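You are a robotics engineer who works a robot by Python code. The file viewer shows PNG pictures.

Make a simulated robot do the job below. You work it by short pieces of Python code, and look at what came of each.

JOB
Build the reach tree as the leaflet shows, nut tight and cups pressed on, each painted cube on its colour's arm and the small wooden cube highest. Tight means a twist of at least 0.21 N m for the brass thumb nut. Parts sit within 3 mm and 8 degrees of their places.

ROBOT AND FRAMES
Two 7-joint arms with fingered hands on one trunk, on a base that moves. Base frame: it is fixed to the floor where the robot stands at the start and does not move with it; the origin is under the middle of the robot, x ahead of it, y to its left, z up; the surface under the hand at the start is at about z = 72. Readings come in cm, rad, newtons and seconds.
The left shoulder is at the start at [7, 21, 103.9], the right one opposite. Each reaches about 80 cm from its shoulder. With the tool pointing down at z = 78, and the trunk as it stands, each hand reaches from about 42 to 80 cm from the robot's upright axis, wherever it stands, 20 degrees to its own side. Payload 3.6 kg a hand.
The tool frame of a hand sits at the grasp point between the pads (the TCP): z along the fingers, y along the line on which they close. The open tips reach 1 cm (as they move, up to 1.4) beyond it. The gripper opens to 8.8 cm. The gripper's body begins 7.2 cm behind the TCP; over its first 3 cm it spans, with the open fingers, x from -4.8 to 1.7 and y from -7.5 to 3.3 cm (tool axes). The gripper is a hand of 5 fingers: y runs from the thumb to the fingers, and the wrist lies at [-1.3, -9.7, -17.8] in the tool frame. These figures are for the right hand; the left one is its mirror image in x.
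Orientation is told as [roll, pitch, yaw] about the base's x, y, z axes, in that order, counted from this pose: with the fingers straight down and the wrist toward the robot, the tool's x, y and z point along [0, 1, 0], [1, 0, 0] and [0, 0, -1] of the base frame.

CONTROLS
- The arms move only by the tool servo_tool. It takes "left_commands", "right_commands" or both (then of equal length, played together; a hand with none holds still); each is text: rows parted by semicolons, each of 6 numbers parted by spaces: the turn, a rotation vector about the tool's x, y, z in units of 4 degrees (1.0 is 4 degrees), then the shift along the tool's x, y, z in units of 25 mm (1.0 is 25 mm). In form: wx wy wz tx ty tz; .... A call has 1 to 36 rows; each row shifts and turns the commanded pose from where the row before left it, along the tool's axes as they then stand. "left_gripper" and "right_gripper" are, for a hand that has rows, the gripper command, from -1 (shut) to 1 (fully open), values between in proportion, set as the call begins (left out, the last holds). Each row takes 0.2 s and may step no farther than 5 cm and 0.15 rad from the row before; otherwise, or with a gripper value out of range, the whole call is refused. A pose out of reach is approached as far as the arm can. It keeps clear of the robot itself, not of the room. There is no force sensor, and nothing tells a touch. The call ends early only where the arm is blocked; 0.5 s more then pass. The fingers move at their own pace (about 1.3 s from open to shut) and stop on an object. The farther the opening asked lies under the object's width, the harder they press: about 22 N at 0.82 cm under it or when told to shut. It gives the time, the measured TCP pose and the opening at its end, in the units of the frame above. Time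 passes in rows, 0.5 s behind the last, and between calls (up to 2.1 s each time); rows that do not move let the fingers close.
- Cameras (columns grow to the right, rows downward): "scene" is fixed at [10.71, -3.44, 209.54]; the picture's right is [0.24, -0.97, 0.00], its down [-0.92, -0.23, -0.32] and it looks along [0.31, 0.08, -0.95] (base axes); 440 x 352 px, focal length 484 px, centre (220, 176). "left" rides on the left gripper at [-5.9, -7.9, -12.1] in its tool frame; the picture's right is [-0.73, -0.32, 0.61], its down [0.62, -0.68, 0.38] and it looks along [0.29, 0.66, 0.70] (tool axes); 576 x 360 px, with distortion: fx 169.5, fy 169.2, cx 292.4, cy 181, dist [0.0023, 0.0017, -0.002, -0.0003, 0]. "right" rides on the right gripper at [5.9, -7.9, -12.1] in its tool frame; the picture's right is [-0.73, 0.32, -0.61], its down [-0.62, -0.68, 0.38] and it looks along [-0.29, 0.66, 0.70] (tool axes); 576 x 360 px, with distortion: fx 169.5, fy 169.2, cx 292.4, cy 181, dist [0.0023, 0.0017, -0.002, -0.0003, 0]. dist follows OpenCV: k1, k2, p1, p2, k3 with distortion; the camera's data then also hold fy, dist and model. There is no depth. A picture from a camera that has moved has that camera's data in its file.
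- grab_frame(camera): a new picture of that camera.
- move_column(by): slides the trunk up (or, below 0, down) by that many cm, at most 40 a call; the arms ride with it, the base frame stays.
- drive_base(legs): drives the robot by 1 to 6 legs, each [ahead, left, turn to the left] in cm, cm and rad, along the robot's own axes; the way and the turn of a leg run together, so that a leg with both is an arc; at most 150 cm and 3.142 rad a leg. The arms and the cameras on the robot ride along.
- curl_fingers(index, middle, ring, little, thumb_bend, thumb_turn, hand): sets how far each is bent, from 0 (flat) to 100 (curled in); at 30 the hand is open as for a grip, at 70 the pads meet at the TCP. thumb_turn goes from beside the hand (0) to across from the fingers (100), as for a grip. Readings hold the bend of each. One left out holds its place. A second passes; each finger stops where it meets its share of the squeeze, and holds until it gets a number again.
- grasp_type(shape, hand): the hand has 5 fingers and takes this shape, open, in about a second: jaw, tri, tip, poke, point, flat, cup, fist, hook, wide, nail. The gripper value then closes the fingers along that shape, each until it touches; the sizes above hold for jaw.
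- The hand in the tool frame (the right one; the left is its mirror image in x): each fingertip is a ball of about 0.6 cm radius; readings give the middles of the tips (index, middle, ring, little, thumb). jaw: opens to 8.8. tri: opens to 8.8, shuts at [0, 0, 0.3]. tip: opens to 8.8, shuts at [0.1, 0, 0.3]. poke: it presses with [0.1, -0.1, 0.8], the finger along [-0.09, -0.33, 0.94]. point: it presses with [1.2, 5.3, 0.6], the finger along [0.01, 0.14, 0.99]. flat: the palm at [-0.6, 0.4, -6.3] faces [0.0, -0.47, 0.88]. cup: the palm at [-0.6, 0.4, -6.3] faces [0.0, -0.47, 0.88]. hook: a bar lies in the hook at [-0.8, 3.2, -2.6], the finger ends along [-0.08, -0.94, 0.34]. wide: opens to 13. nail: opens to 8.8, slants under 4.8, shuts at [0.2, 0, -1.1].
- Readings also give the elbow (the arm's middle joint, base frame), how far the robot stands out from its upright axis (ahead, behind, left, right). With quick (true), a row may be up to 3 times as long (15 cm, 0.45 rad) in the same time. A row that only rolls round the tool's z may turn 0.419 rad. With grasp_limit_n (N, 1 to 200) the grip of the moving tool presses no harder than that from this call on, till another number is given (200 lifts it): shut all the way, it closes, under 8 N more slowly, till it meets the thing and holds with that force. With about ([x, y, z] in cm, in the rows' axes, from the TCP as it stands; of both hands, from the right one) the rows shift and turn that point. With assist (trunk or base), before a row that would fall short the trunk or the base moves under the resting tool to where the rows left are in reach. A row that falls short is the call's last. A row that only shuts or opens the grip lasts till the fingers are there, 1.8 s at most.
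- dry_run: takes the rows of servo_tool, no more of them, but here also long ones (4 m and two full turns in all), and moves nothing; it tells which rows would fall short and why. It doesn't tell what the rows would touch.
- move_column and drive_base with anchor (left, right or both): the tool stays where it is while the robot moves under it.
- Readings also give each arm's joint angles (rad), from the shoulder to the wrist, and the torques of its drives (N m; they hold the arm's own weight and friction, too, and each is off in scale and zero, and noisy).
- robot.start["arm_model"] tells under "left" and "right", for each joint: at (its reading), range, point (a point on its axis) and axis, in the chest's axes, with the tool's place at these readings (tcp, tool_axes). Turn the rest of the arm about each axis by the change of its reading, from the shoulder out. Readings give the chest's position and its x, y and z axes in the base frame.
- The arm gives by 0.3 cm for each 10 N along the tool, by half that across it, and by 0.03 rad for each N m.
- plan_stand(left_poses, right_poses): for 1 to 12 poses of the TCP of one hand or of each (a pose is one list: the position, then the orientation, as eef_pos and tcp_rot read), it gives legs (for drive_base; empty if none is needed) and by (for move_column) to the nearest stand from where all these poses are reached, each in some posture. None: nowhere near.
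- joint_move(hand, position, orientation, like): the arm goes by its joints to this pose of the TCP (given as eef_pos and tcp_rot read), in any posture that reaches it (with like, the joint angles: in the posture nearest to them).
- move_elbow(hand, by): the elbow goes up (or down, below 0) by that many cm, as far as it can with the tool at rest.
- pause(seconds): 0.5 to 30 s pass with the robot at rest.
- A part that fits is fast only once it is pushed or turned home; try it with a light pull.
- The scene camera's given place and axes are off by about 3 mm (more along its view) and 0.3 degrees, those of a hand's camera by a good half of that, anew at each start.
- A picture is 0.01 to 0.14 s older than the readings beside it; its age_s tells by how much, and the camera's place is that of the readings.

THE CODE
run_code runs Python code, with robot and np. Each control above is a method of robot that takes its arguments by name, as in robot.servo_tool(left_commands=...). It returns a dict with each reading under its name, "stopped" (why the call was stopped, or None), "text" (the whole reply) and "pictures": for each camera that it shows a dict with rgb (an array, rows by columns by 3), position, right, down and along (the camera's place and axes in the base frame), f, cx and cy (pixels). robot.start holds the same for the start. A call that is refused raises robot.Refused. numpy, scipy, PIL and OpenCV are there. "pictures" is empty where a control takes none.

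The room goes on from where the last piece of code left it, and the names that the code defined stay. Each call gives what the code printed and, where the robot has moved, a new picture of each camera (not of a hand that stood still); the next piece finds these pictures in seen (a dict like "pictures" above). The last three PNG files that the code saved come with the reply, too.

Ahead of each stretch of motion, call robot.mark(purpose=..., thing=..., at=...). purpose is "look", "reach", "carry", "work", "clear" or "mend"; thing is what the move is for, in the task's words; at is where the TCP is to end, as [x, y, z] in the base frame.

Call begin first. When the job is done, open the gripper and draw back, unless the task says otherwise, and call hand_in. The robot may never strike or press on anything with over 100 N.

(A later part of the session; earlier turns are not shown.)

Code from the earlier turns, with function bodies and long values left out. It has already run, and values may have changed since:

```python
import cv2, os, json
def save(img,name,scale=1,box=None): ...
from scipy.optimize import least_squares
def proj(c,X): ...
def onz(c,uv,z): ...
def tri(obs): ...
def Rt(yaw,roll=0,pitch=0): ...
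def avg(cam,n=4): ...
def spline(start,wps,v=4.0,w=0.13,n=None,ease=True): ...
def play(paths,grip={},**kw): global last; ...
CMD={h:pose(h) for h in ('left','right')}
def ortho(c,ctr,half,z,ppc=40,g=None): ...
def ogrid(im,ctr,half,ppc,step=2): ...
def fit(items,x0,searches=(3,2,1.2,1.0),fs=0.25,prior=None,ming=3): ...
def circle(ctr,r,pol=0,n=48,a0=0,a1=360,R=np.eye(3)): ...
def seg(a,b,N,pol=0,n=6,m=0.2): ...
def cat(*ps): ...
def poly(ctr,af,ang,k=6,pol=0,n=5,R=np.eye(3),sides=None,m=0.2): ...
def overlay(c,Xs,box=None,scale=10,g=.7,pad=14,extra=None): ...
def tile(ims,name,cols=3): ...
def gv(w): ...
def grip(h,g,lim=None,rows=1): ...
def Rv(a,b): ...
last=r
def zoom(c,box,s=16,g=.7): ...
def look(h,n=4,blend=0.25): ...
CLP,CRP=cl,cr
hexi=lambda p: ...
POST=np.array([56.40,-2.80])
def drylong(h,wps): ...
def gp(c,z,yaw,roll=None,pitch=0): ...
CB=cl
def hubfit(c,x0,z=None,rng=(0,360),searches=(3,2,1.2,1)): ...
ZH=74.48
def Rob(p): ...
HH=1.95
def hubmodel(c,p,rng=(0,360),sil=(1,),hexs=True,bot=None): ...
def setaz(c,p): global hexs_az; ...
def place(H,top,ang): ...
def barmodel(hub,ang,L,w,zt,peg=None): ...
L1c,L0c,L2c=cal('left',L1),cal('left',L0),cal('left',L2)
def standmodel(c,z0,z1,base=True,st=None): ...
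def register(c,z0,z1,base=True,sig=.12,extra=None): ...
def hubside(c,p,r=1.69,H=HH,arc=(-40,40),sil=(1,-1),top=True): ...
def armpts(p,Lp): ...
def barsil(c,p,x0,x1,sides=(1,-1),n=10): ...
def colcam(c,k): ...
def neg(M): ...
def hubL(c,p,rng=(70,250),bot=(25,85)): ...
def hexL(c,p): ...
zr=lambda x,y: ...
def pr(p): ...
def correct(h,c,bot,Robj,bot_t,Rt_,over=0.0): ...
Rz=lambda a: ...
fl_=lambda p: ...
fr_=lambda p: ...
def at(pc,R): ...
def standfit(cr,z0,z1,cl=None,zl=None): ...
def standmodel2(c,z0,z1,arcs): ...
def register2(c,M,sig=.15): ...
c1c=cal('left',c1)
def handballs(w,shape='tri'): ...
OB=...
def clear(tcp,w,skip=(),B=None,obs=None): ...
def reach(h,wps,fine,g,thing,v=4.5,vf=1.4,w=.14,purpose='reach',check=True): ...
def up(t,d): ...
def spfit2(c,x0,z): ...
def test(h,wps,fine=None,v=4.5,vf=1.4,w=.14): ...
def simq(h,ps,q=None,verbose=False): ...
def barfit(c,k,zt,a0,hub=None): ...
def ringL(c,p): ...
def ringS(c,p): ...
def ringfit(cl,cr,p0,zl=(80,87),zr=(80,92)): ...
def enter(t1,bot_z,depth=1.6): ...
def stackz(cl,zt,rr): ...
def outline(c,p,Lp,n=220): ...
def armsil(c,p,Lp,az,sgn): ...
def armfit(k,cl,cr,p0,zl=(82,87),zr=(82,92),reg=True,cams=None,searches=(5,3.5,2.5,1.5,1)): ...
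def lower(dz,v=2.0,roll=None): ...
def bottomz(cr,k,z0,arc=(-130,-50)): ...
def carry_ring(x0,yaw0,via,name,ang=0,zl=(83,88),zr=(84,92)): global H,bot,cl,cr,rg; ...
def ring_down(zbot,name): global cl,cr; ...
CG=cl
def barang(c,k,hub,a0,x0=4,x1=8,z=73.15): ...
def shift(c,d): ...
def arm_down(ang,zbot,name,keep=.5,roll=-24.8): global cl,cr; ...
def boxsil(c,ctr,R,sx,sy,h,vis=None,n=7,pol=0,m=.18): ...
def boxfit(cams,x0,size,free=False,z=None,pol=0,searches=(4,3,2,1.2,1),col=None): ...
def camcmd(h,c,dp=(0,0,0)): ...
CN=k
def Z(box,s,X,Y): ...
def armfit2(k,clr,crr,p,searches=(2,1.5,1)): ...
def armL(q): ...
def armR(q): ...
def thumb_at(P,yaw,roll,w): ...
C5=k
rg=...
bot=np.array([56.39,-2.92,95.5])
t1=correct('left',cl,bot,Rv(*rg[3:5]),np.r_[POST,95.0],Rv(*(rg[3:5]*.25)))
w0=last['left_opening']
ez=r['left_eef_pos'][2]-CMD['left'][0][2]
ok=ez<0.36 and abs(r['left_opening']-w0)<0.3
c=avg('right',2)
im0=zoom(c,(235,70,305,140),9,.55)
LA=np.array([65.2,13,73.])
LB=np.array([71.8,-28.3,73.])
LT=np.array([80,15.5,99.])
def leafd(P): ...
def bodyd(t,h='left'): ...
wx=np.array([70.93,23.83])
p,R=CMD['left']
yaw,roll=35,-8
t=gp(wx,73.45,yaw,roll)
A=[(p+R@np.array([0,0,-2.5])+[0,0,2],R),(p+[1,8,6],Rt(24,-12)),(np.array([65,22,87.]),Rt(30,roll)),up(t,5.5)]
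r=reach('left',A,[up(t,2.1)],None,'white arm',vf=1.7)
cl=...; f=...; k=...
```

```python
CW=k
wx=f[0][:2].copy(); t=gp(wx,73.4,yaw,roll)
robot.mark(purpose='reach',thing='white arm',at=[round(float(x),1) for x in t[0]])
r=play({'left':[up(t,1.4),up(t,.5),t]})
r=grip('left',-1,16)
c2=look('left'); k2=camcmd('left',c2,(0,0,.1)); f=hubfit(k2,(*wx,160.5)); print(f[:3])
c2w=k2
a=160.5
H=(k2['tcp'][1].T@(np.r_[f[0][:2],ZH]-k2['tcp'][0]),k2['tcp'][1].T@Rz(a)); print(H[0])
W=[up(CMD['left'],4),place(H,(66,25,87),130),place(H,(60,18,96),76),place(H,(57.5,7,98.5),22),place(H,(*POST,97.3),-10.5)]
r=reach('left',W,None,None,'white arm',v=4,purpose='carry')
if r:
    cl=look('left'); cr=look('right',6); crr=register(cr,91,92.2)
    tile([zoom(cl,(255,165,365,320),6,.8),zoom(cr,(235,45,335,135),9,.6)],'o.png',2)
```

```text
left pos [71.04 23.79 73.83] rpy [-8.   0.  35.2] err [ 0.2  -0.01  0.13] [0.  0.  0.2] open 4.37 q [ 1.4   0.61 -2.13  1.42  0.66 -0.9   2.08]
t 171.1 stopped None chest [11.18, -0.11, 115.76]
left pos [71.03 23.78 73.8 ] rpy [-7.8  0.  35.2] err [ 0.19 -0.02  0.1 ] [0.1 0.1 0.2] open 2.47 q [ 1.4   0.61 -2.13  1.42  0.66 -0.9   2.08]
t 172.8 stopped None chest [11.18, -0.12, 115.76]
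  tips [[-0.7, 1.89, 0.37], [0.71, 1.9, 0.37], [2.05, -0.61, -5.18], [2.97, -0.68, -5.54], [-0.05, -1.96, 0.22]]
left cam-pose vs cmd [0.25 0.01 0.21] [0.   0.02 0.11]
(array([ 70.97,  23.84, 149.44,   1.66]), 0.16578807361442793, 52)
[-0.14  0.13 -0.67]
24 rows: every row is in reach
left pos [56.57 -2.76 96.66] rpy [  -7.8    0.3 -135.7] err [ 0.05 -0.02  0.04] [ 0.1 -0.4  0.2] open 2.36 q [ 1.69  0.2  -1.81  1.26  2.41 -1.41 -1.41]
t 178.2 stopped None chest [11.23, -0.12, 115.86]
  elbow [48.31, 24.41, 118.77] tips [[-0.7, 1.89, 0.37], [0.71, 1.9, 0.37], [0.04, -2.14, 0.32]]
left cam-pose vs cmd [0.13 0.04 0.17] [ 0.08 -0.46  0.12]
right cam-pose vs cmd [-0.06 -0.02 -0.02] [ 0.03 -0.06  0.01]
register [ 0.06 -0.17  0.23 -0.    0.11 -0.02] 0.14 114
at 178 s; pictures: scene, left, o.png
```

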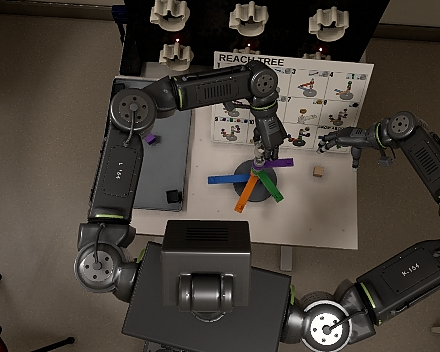

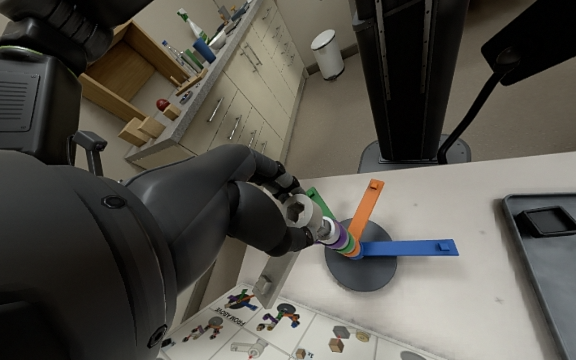

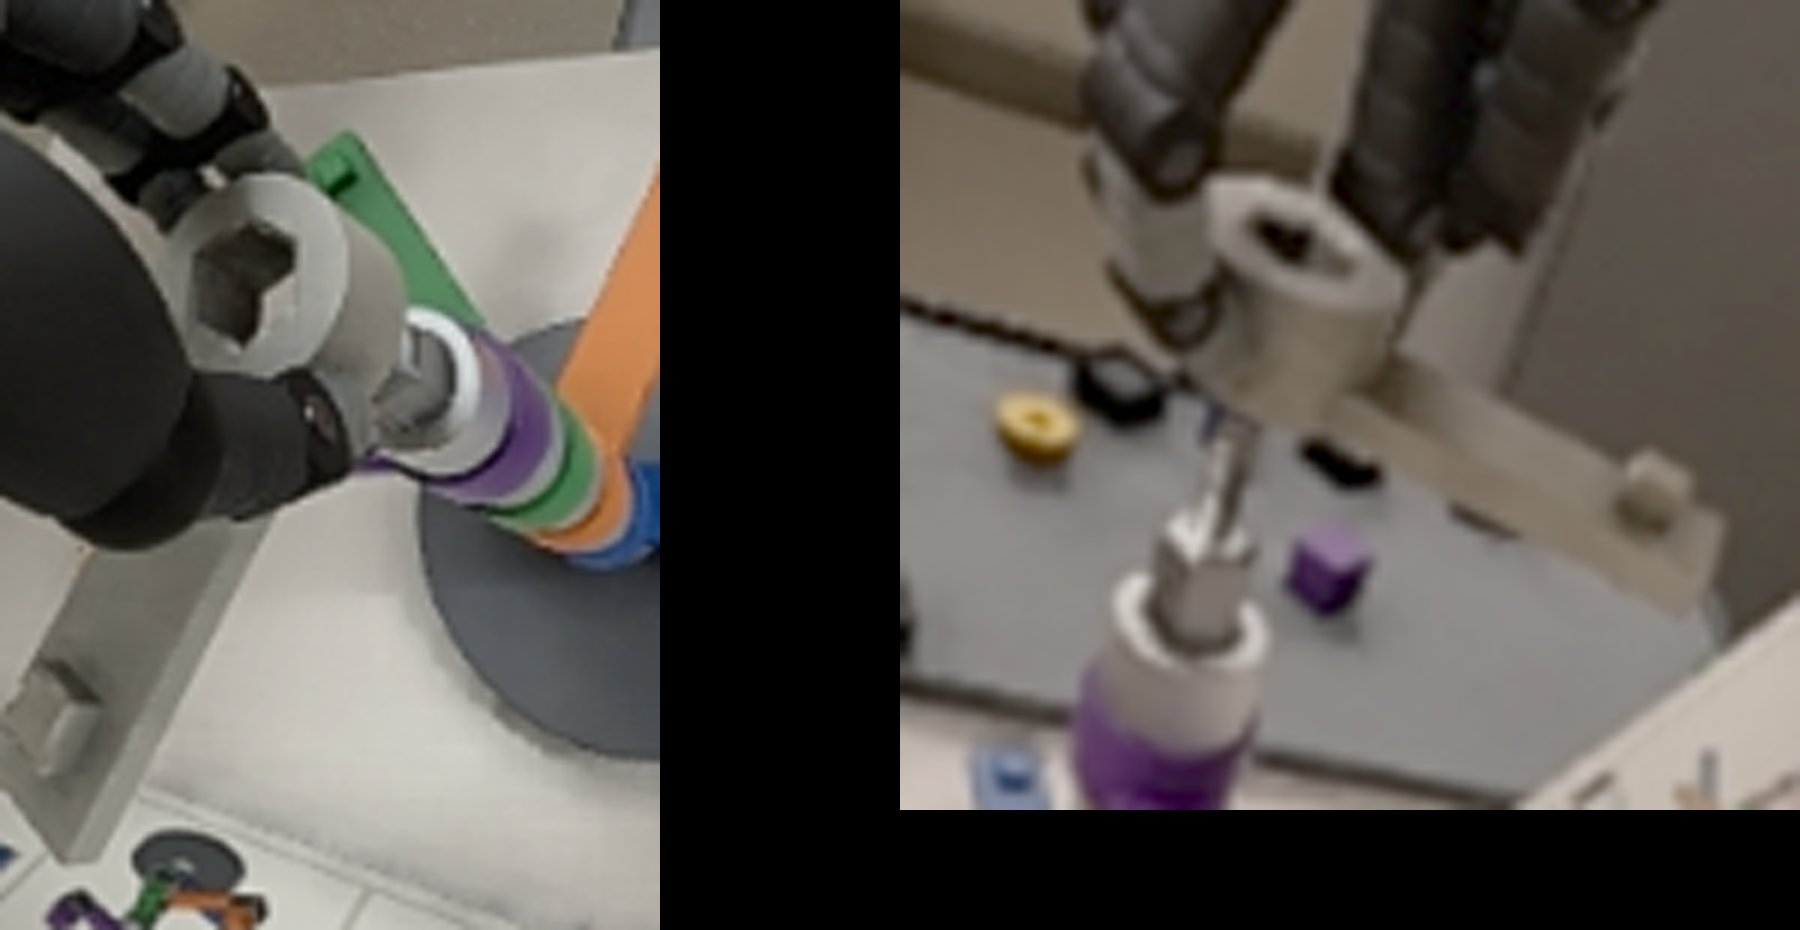

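```python
print('spacer',spfit2(cl,POST,90.77)[:3])
bl=(255,165); br=(235,45); Lq=7.9
clr=shift(cl,(0.1,0.03,0))
obsv=[(clr,(Lq,1.05,-1.4),Z(bl,6,72,862)),(clr,(Lq,1.05,-2),Z(bl,6,98,855)),(clr,(0,0,0),Z(bl,6,243,282)),(clr,(6.5,0,-.8),Z(bl,6,37,721)),
 (crr,(Lq,-1.05,-2),Z(br,9,790,612)),(crr,(Lq,-1.05,-1.4),Z(br,9,803,575)),(crr,(Lq,1.05,-1.4),Z(br,9,826,518)),(crr,(0,0,0),Z(br,9,405,243)),(crr,(6.5,0,-.8),Z(br,9,755,472))]
rs=least_squares(lambda p:np.concatenate([proj(c,p[:3]+Rob(p)@np.array(X))[0]-u for c,X,u in obsv]),[*POST,97.4,0,0,-10]); print(rs.x,rs.fun.round(1))
def wire(q,L_=7.9):
    R=Rob(q); t=np.array(q[:3]); ax=R[:,2]
    X=[circle(t,1.67,R=R)[0],circle(t-ax*HH,1.67,R=R)[0],poly(t,1.67,0,R=R)[0],poly(t+R@[L_-1.4,0,-.8],.9,0,k=4,R=R)[0]]
    for y in (1.05,-1.05):
        for z in (-1.4,-2): X.append(seg(t+R@[1.4,y,z],t+R@[L_,y,z],ax,0,20,0)[0])
    return np.vstack(X)
tile([overlay(clr,wire(rs.x),scale=7,box=(245,185,345,320),extra=circle((*POST,90.77),1.41)[0]),overlay(crr,wire(rs.x),scale=11,box=(250,55,335,130),extra=standmodel(crr,91,92.3,False)[0])],'o.png',2)
```

```text
spacer (array([56.25, -2.93]), 0.21602234324561392, 75)
[ 56.59  -2.54  97.69  -9.27   3.43 -11.62] [-0.7  1.5 -1.3  0.9  0.  -1.2  0.6  0.2 -0.6 -0.6 -0.  -0.4 -2.3  2.  -1.1 -0.9 -1.   0.8]
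at 178 s; pictures: o.png
```

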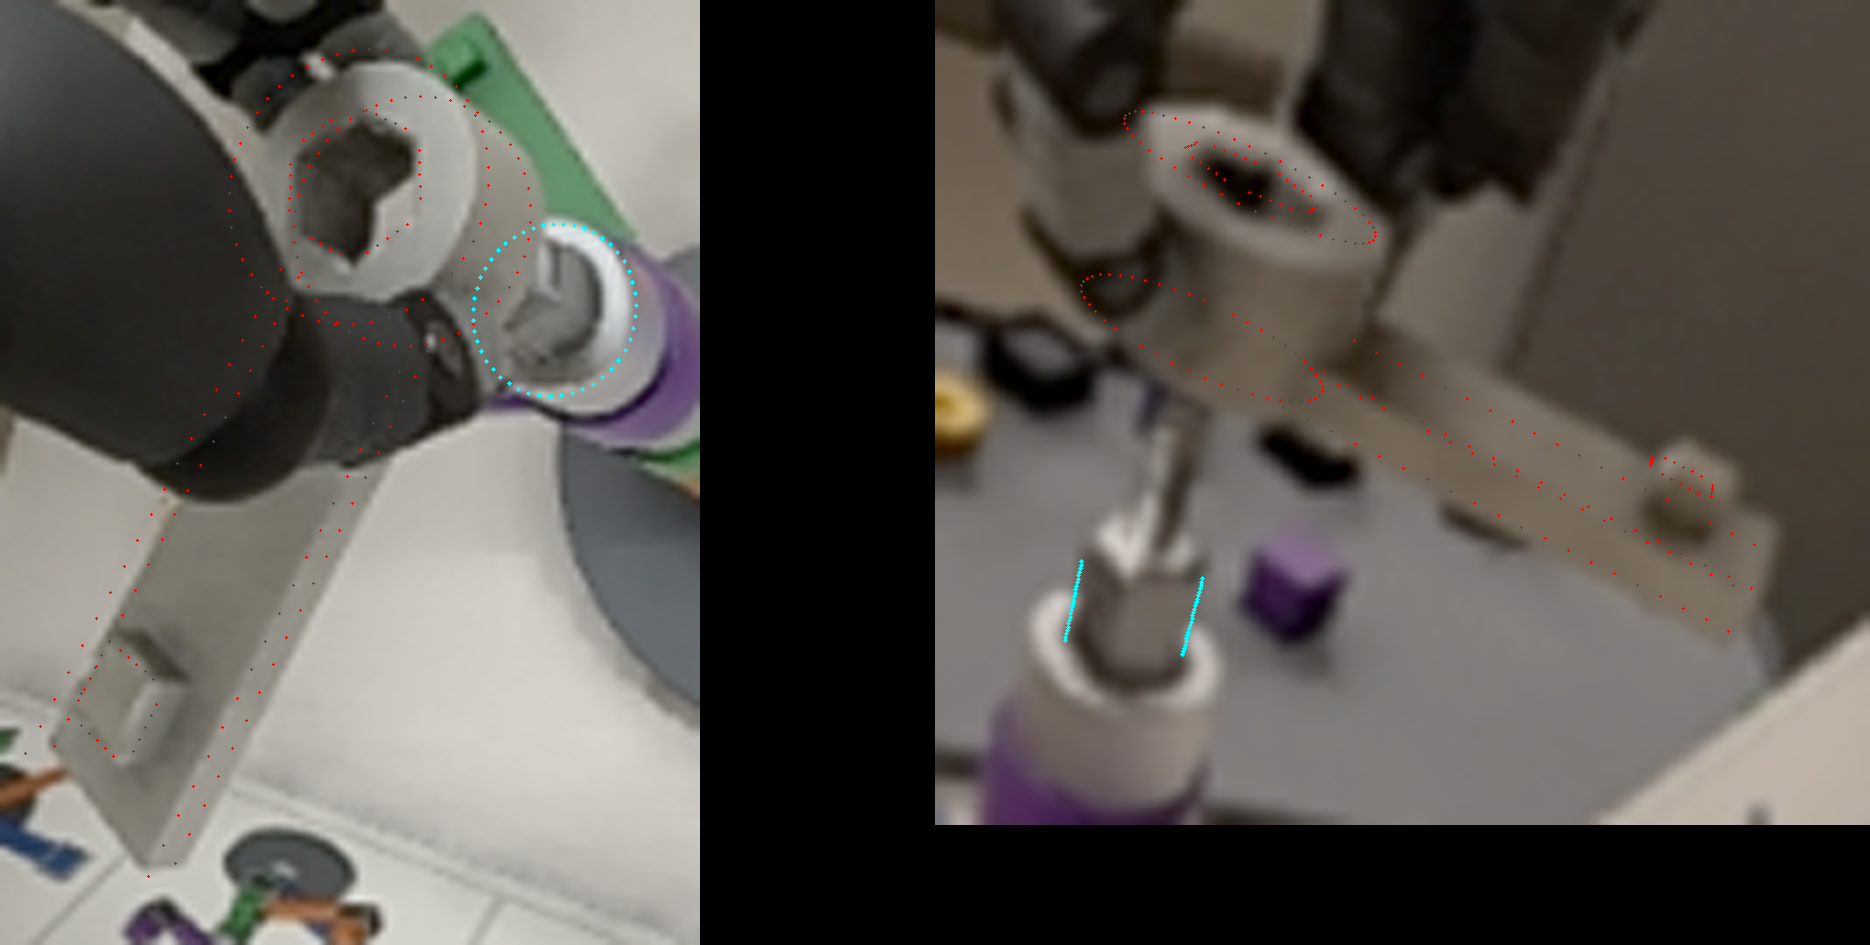

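```python
clr=shift(cl,(0.15,0.13,0)); print(spfit2(clr,POST,90.77)[:3])
obsv=[(clr,)+o[1:] if i<4 else o for i,o in enumerate(obsv)]
rs=least_squares(lambda p:np.r_[np.concatenate([proj(c,p[:3]+Rob(p)@np.array(X))[0]-u for c,X,u in obsv]),(p[3]+1)*.8],[*POST,97.4,0,0,-10]); print(rs.x,rs.fun.round(1))
def wL(q):
    R=Rob(q); t=np.array(q[:3]); ax=R[:,2]; r_,hw,L_=q[6:9]
    return cat(poly(t,1.67,0,pol=1,R=R,sides=[0,3,4,5],m=.2),circle(t,r_,-1,20,80,215,R),circle(t-ax*HH,r_,0,8,150,195,R),
       seg(t+R@[4.2,hw,-HH],t+R@[L_-.8,hw,-HH],R[:,1],1,16,0),seg(t+R@[4.2,hw,-1.4],t+R@[L_-.3,hw,-1.4],R[:,1],1,16,0),seg(t+R@[5.3,-hw,-1.4],t+R@[L_-.5,-hw,-1.4],-R[:,1],1,12,0),seg(t+R@[L_,.8,-1.4],t+R@[L_,-.7,-1.4],R[:,0],1,8,0))
def wR(q):
    R=Rob(q); t=np.array(q[:3]); ax=R[:,2]; r_,hw,L_=q[6:9]
    return cat(circle(t,r_,-1,36,-150,150,R),seg(t+R@[3,hw,-1.4],t+R@[5.6,hw,-1.4],R[:,1],-1,10,0),seg(t+R@[L_,.8,-1.4],t+R@[L_,-.3,-1.4],R[:,0],-1,4,0),
       seg(t+R@[2,-hw,-HH],t+R@[L_-.3,-hw,-HH],-R[:,1],0,18,0),circle(t-ax*HH,r_,0,10,-140,-60,R))
q0=np.r_[rs.x,1.66,1.05,7.9]
f=fit([(clr,wL),(crr,wR)],q0,(2.2,1.8,1.3,1),fs=.4,prior=lambda q:(q[6:]-[1.66,1.05,7.9])*[15,20,15],ming=1.5); q=f[0]; print(f[:3]); bot=q[:3]-Rob(q)[:,2]*HH; print(bot-np.r_[POST,0])
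tile([overlay(clr,wire(q),scale=7,box=(245,185,345,320),extra=wL(q)[0]),overlay(crr,wire(q),scale=11,box=(250,55,335,130),extra=wR(q)[0])],'o.png',2)
```

```text
(array([56.4, -2.8]), 0.2161406857566024, 75)
[ 56.61  -2.47  97.68  -1.98   2.06 -12.7 ] [-1.2  1.7 -1.   1.7 -0.1 -1.5  0.7 -0.5 -1.2 -0.2 -0.7  0.3 -1.8  1.1 -1.  -0.9 -1.   0.8 -0.8]
(array([ 56.67,  -2.48,  97.58,   3.92,   0.08, -14.23,   1.65,   1.09,   7.76]), 0.25494243220509516, 157)
[ 0.27  0.45 95.64]
at 178 s; pictures: o.png
```

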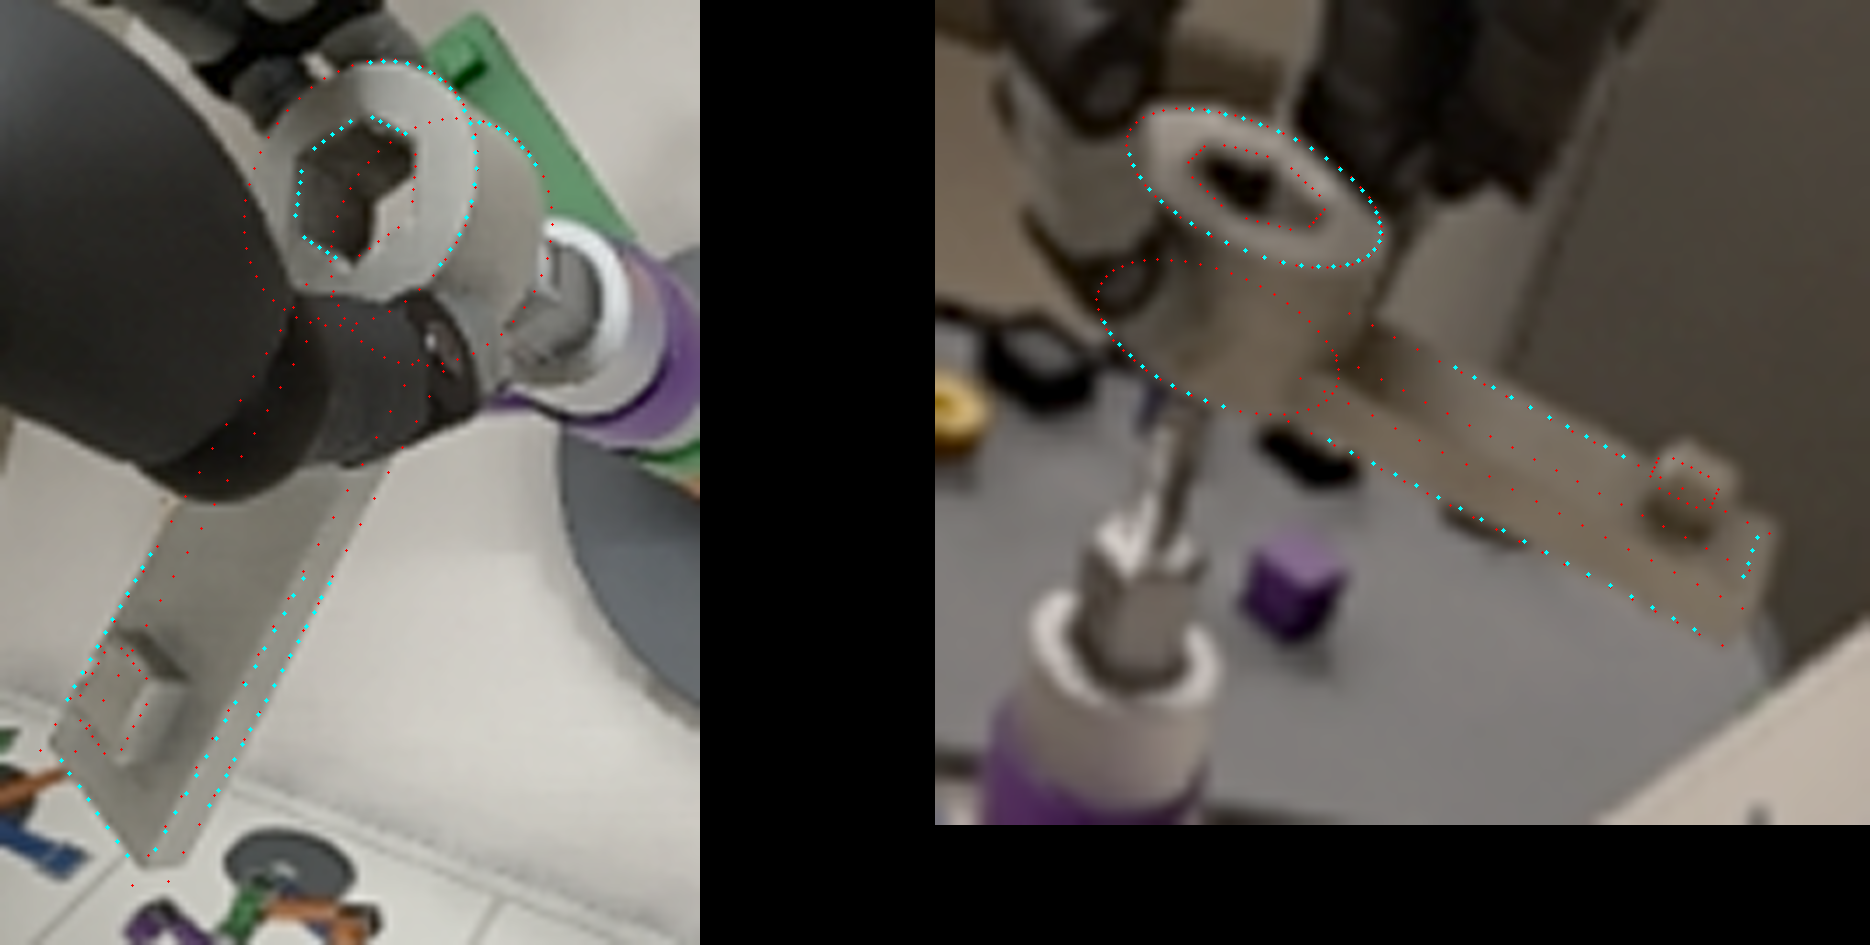

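```python
hp_=q[:6].copy(); bot=np.array([56.72,-2.37,95.62])
t1=correct('left',cl,bot,Rob(hp_),np.r_[POST,95.05],Rv(*(hp_[3:5]*.4))@Rz(-10.8))
robot.mark(purpose='carry',thing='white arm',at=[56.3,-3.1,92.1])
ps=spline(CMD['left'],[t1],v=1,w=.06,ease=False)+spline(t1,[up(t1,-2.05)],v=1.0,ease=False)
r=play({'left':ps})
cl=look('left'); cr=look('right',6)
print('spacer',spfit2(cl,POST,90.77)[:3])
clr=shift(cl,(0.15,0.13,0))
q0=np.r_[POST,95.0,1.6,0,-10.8,1.66,1.07,7.85]
f=fit([(clr,wL),(crr2:=dict(crr,rgb=cr['rgb'],_f=None) if False else (crr2:={**{a:b for a,b in crr.items() if a!='_f'},'rgb':cr['rgb']}),wR)],q0,(2.2,1.8,1.3,1),fs=.4,prior=lambda q:(q[6:]-[1.66,1.05,7.9])*[15,20,15],ming=1.5); q=f[0]; print(f[:3]); bot=q[:3]-Rob(q)[:,2]*HH; print(bot-np.r_[POST,0])
tile([overlay(clr,wire(q),scale=7,box=(245,185,345,320),extra=wL(q)[0]),overlay(crr2,wire(q),scale=11,box=(245,65,335,140),extra=np.vstack([wR(q)[0],circle((*POST,90.77),1.41)[0]]))],'o.png',2)
```

```text
left pos [56.28 -3.26 94.06] rpy [  -6.1   -1.5 -132.5] err [ 0.06 -0.12  0.05] [-0.1 -0.   0.1] open 2.38 q [ 1.63  0.23 -1.82  1.3   2.39 -1.3  -1.41]
t 180.0 stopped None chest [11.27, -0.21, 116.32]
left cam-pose vs cmd [ 0.12 -0.08  0.13] [ 0.04 -0.12  0.03]
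right cam-pose vs cmd [ 0.05  0.06 -0.17] [-0.    0.01 -0.01]
spacer (array([56.22, -2.89]), 0.24065834250707746, 65)
(array([56.3 , -3.02, 94.86, -1.16,  1.85, -7.94,  1.68,  1.03,  7.89]), 0.1592619771049965, 135)
[-0.17 -0.26 92.91]
at 180 s; pictures: scene, left, o.png
```

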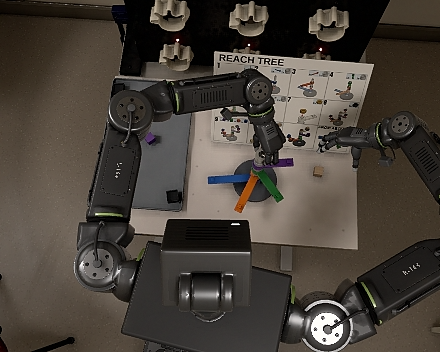

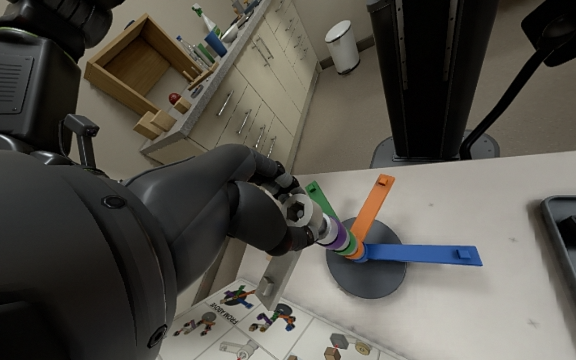

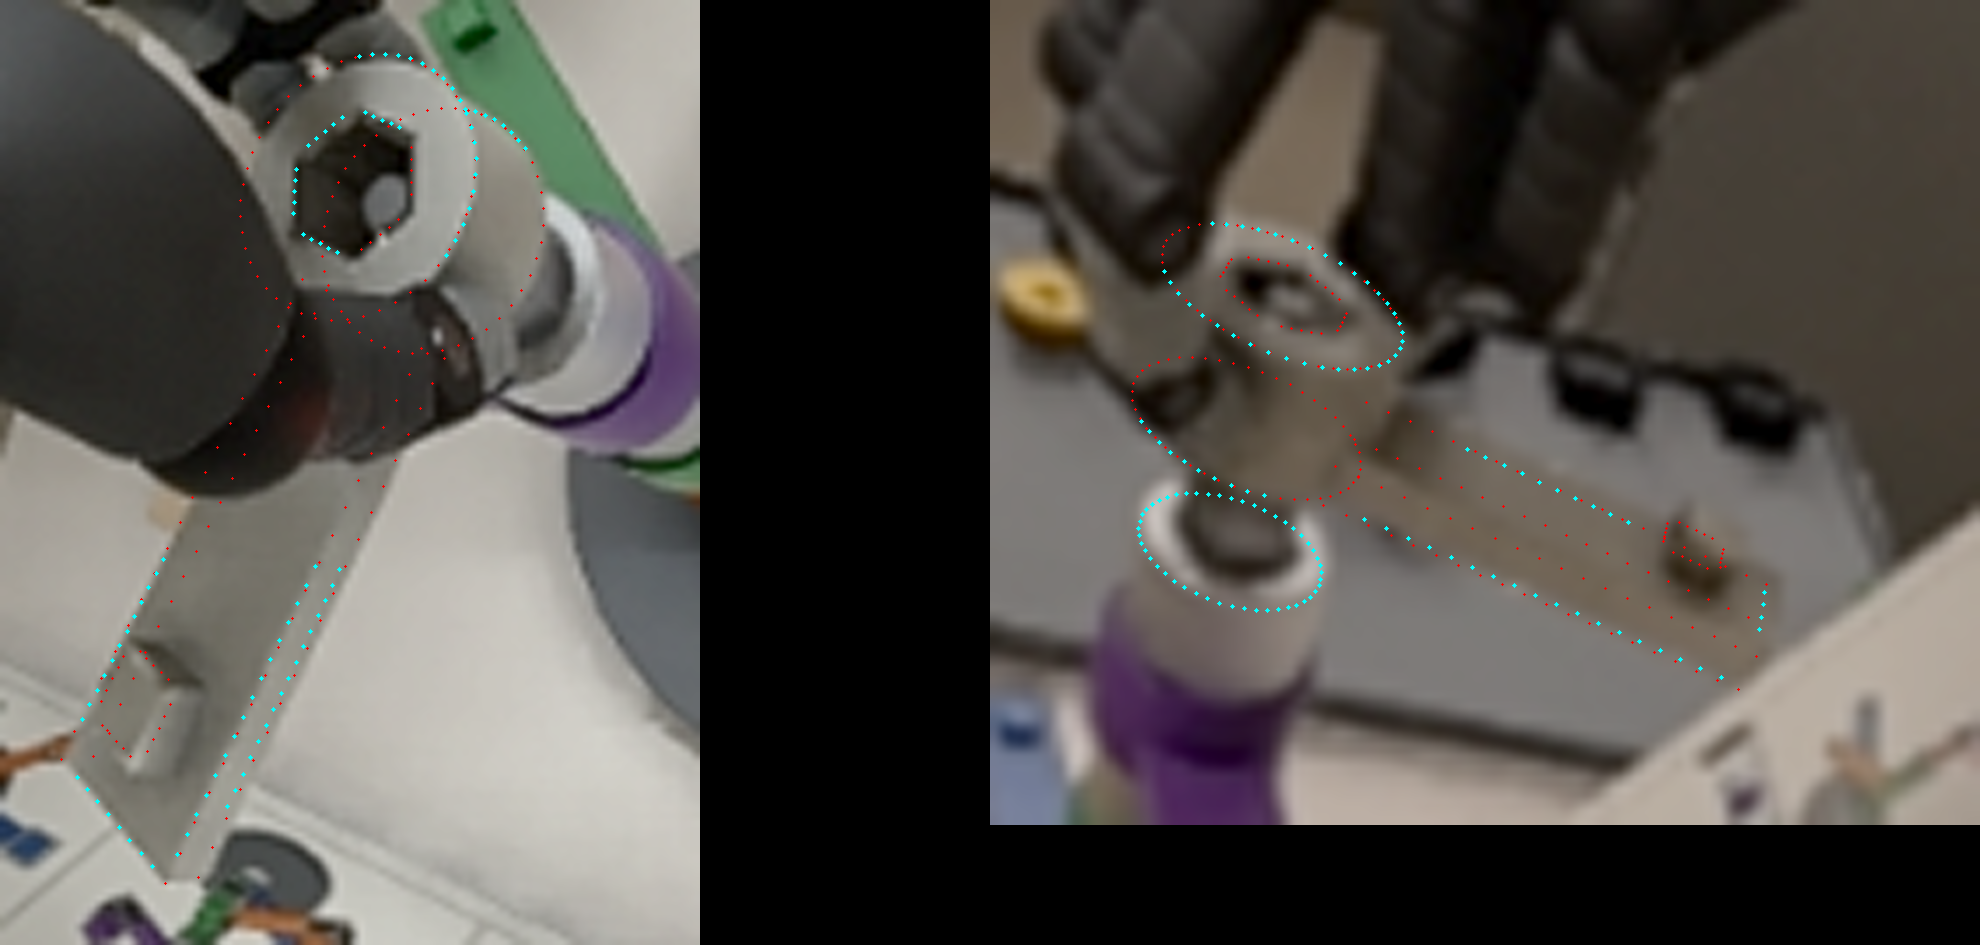

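```python
ul=Z((245,185),7,386,203); ur=Z((245,65),11,299,298)
print(proj(clr,[*POST,94.46]),ul,proj(crr2,[*POST,94.46]),ur)
print('stud from left',onz(clr,ul,94.46),'tri',tri([clr,crr2],[ul,ur]) if 0 else '')
print(spfit2(crr2,POST,90.77)[:3])
im=ortho(clr,POST,2.5,94.46,150,.8); im2=ortho(clr,POST,2.5,94.9,150,.8); tile([ogrid(im,POST,2.5,150,1),ogrid(im2,POST,2.5,150,1),zoom(cr,(255,78,290,125),16,.55)],'o.png',3)
```

```text
[[298.73 213.66]] [299.64 213.5 ] [[271.5   93.48]] [271.68  91.59]
stud from left [56.37 -2.72 94.46] tri 
(array([56.42, -2.46]), 0.21244571339920765, 74)
at 180 s; pictures: none, as the robot has not moved
```

```python
def reg_ring(c,z=90.77):
    k=c
    for i in range(2):
        p=spfit2(k,POST,z)[0]; v=np.r_[p,z]-k['position']; v/=np.linalg.norm(v); d=np.r_[np.array(POST)-p,0]; d-=v*(d@v); k=shift(k,d); print(d)
    return k
crr3=reg_ring(crr2); clr3=reg_ring(clr)
print(onz(clr3,ul,94.46),proj(crr3,[*POST,94.46]),ur)
for q0 in (q,np.r_[POST,94.8,1.6,0,-10.8,1.66,1.07,7.85]):
    f=fit([(clr3,wL),(crr3,wR)],q0,(1.8,1.3,1),fs=.4,prior=lambda q:(q[6:]-[1.66,1.05,7.9])*[15,20,15],ming=1.5); q2=f[0]; print(f[:3]); bot=q2[:3]-Rob(q2)[:,2]*HH; print(bot-np.r_[POST,0])
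tile([overlay(clr3,wire(q2),scale=7,box=(245,185,345,320),extra=np.vstack([circle((*POST,94.46),.33,n=12)[0],circle((*POST,90.77),1.41)[0]])),overlay(crr3,wire(q2),scale=11,box=(245,65,335,140),extra=np.vstack([circle((*POST,94.46),.33,n=12)[0],circle((*POST,90.77),1.41)[0]]))],'o.png',2)
```

```text
[-0.02 -0.1  -0.15]
[ 0.   -0.01 -0.01]
[ 0.03 -0.04  0.02]
[-0. -0.  0.]
[56.39 -2.76 94.46] [[271.93  92.17]] [271.68  91.59]
(array([56.32, -3.08, 94.72,  1.71,  0.85, -8.93,  1.67,  1.08,  7.91]), 0.19231107271040887, 141)
[-0.11 -0.23 92.77]
(array([56.32, -3.07, 94.71,  2.14,  0.65, -8.99,  1.66,  1.1 ,  7.91]), 0.21345439091338464, 142)
[-0.1  -0.2  92.77]
at 180 s; pictures: o.png
```

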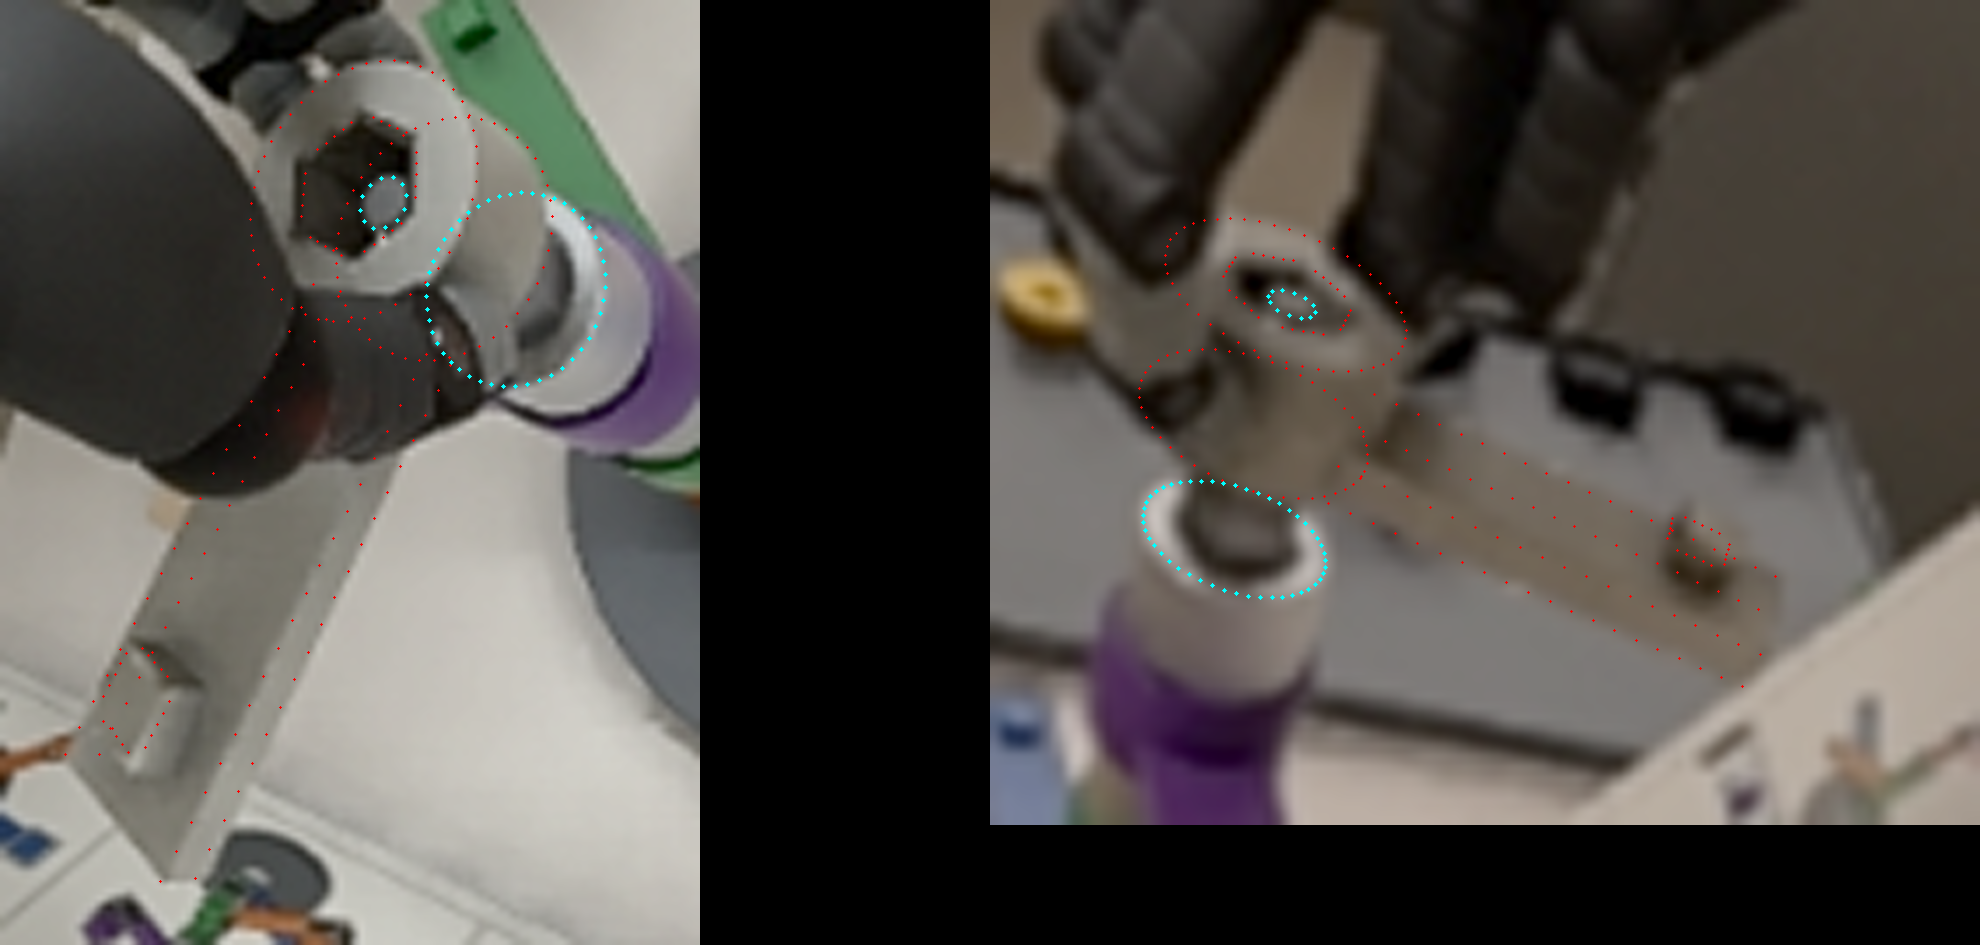

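```python
t1=correct('left',cl,bot,Rob(q2),np.r_[POST,92.75],Rv(*(q2[3:5]*.5))@Rz(-10.2))
ps=[t1,t1]+spline(t1,[up(t1,-1.9)],v=.4,ease=False)
r=play({'left':ps}); print(r['left_fingertips'],r['left_joint torques'])
cl=look('left'); cr=look('right',6)
tile([zoom(cl,(245,185,345,320),6,.7),zoom(cr,(245,65,335,140),10,.55)],'o.png',2)
```

```text
left pos [56.43 -2.88 92.26] rpy [  -5.2   -2.2 -134. ] err [0.12 0.04 0.16] [-0.1 -0.  -0.2] open 2.33 q [ 1.58  0.24 -1.82  1.28  2.36 -1.29 -1.46]
t 181.9 stopped None chest [11.23, -0.01, 116.41]
[[-0.73, 1.84, 0.28], [0.73, 1.99, 0.29], [2.15, -0.43, -5.55], [3.15, -0.51, -5.95], [0.01, -2.06, 0.31]] [13.51, -0.81, 6.51, -0.75, 0.47, 0.79, -0.11]
left cam-pose vs cmd [-0.02  0.05  0.11] [-0.17 -0.12 -0.21]
right cam-pose vs cmd [-0.1   0.02 -0.08] [0.07 0.01 0.09]
at 182 s; pictures: scene, left, o.png
```

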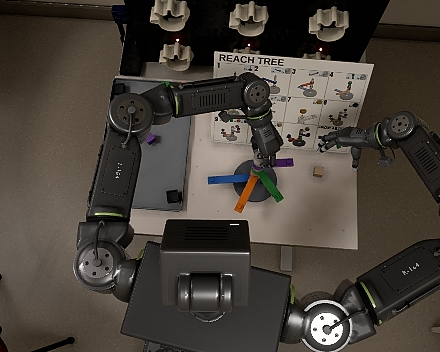

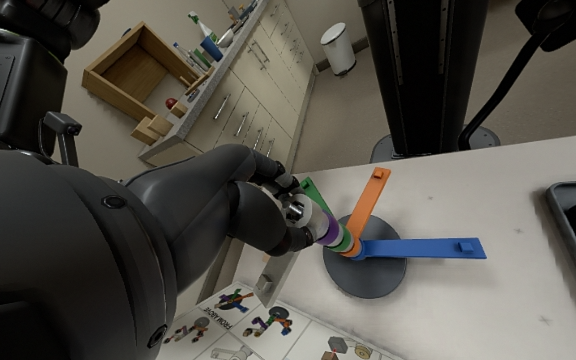

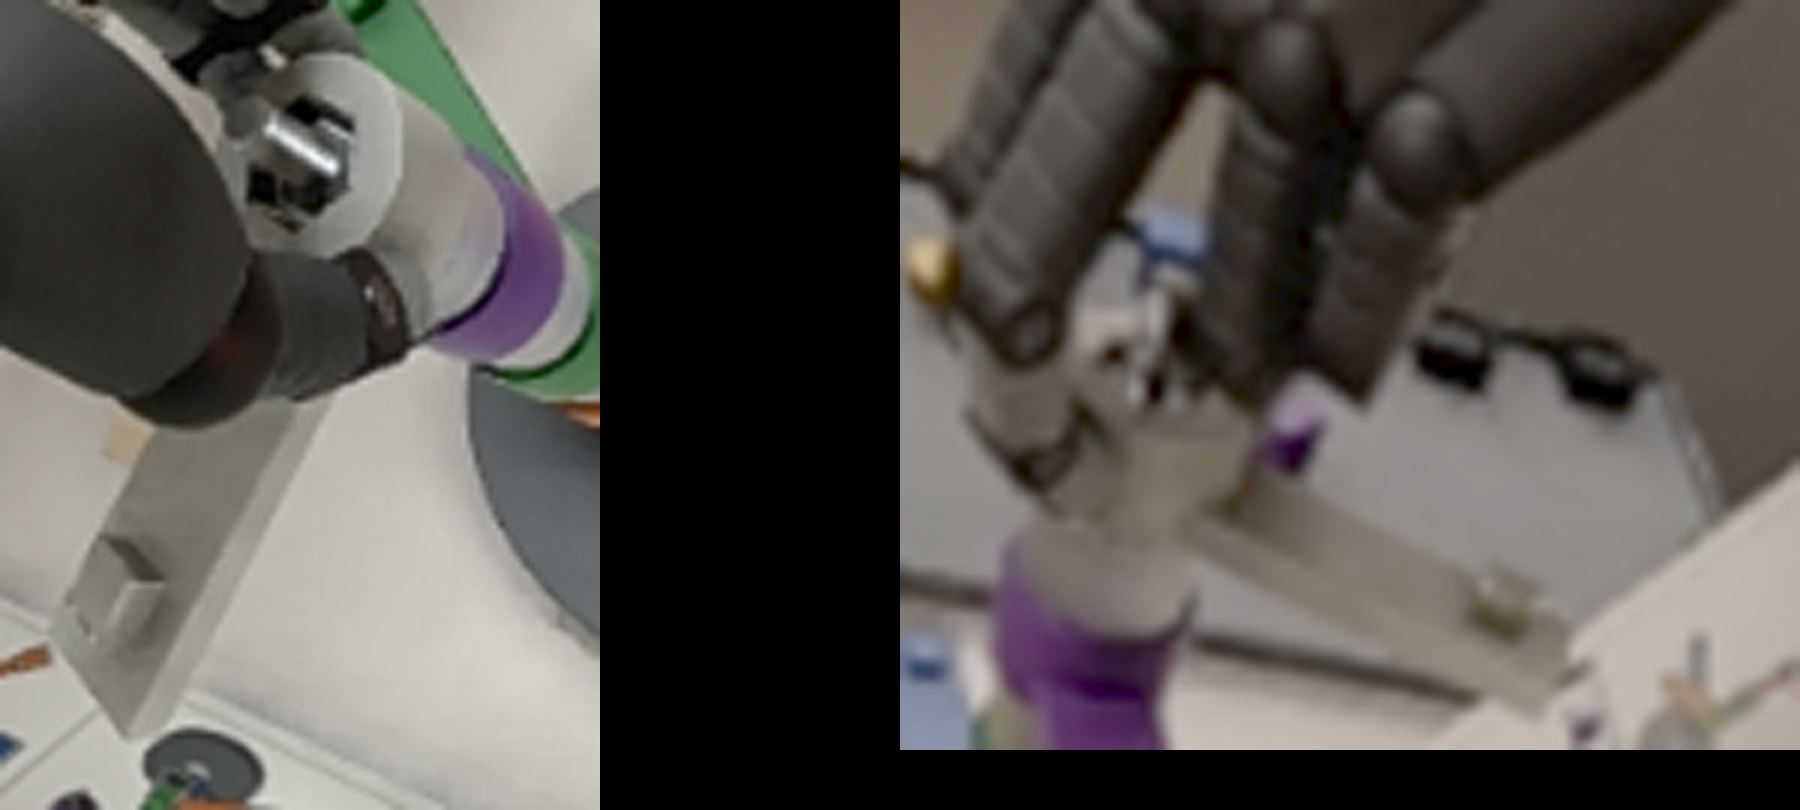

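```python
r=play({'left':[up(CMD['left'],-.2)]})
robot.mark(purpose='clear',thing='white arm',at=[round(float(x),1) for x in CMD['left'][0]])
r=grip('left',gv(4.5))
cl=look('left'); cr=look('right',6)
un=proj(CN,[49,34.4,74])[0].astype(int); ur_=proj(cr,[49,34.4,73.5])[0].astype(int)
tile([zoom(cr,(245,65,335,140),7,.55),zoom(CN,(un[0]-28,un[1]-28,un[0]+28,un[1]+28),10,.6),zoom(CLP if False else cl,(255,185,345,265),7,.7)],'o.png',3)
```

```text
left pos [56.4  -2.97 91.98] rpy [  -5.    -2.3 -133.9] err [ 0.09 -0.05  0.08] [-0.3 -0.  -0.1] open 2.03 q [ 1.58  0.24 -1.82  1.28  2.36 -1.29 -1.46]
t 182.7 stopped None chest [11.26, -0.04, 116.41]
left pos [56.3  -3.17 91.96] rpy [  -5.    -2.2 -133.9] err [-0.01 -0.25  0.06] [-0.2 -0.1 -0.1] open 4.46 q [ 1.58  0.24 -1.82  1.28  2.36 -1.29 -1.46]
t 184.1 stopped None chest [11.12, 0.01, 116.42]
  tips [[-0.88, 2.77, 0.39], [0.76, 2.94, 0.3], [2.2, -0.62, -4.72], [3.1, -0.79, -5.2], [0.03, -3.04, 0.17]]
left cam-pose vs cmd [-0.03 -0.03  0.09] [-0.24 -0.05 -0.31]
right cam-pose vs cmd [-0.06 -0.05 -0.08] [ 0.13 -0.17 -0.04]
at 184 s; pictures: scene, left, o.png
```

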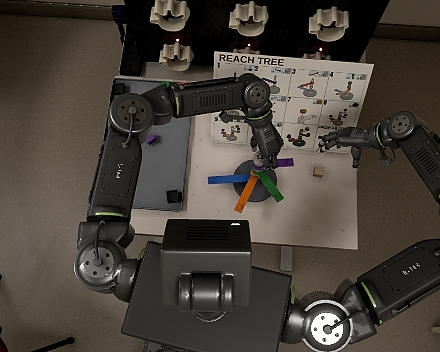

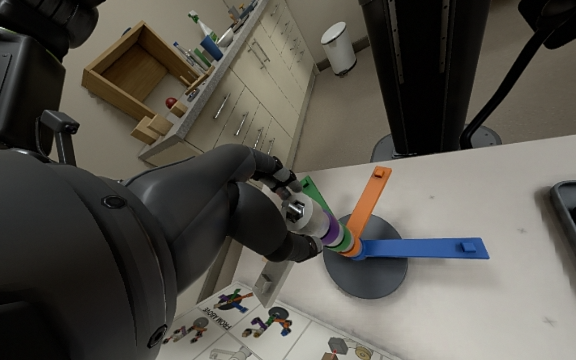

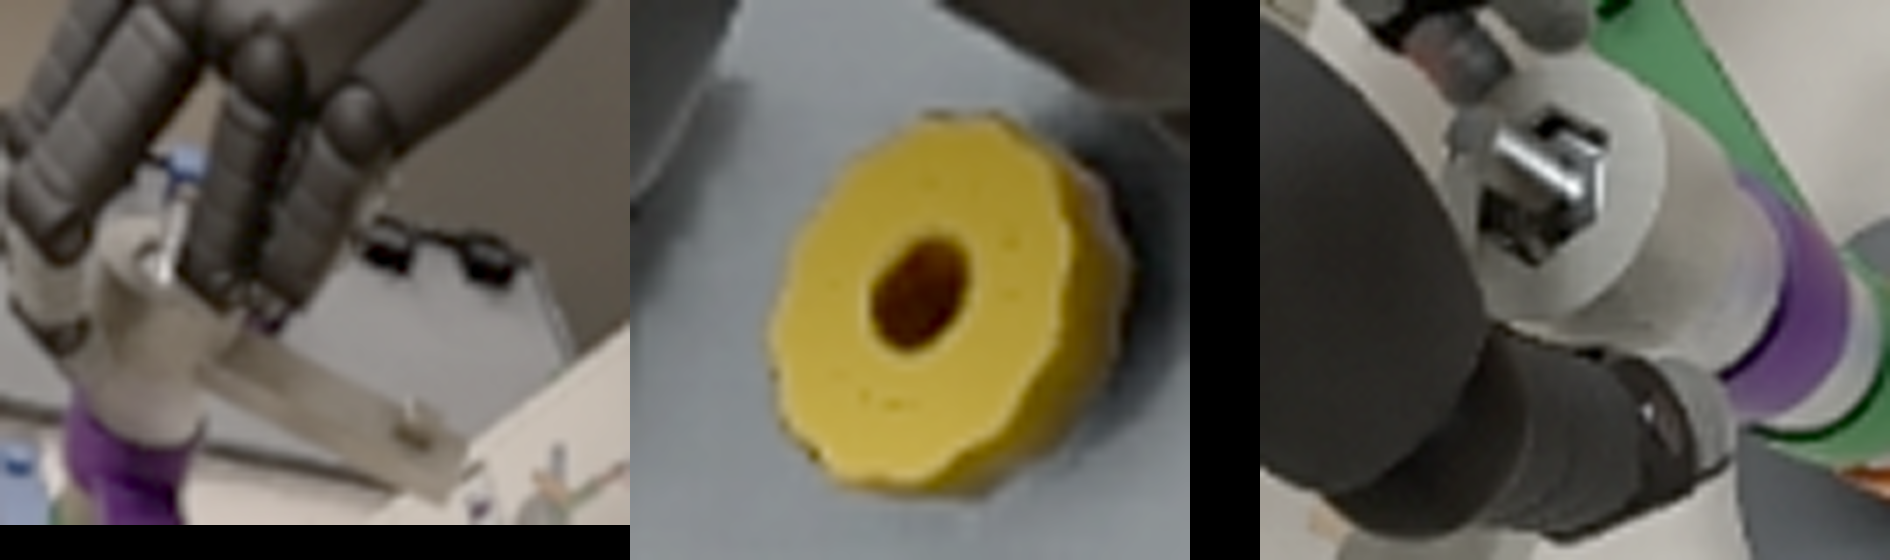

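```python
views={'CN':CN,'L1c':L1c,'L2c':L2c,'c1c':c1c,'CB':CB,'CG':CG,'CLP':CLP,'CW':CW,'C5':C5}
ims=[]
for n,c in views.items():
    u=proj(c,[49,34.4,74])[0]; dist=np.linalg.norm(c['position']-[49,34.4,74]); print(n,u,dist,c['position'])
    if 20<u[0]<556 and 20<u[1]<340:
        u=u.astype(int); h=int(np.clip(450/dist,10,20)); ims.append(cv2.resize(zoom(c,(u[0]-h,u[1]-h,u[0]+h,u[1]+h),10,.6),(420,420)))
u=proj(crr3,[49,34.4,73.5])[0].astype(int); ims.append(cv2.resize(zoom(crr3,(u[0]-10,u[1]-10,u[0]+10,u[1]+10),20,.6),(420,420)))
tile(ims,'o.png',4)
```

```text
CN [240.73 272.  ] 18.34537667994626 [43.27 26.39 89.48]
L1c [406.57 268.32] 36.08420267891726 [ 46.74  30.99 109.85]
L2c [ 208.55 1003.65] 22.643990589714534 [61.97 30.73 92.19]
c1c [-6963.81 41625.75] 19.60469374770474 [62.8  30.36 87.32]
CB [354.41 213.8 ] 19.59574140587267 [52.62 43.25 91.1 ]
CG [-67.84 525.09] 28.559339551399287 [73.23 29.11 88.17]
CLP [-302.57  716.3 ] 45.028851381400074 [ 46.33   1.18 104.28]
CW [132.1 511.4] 29.53021673601747 [67.06 16.16 88.61]
C5 [ 69.1  363.21] 33.80109783797412 [78.76 28.35 88.84]
at 184 s; pictures: o.png
```

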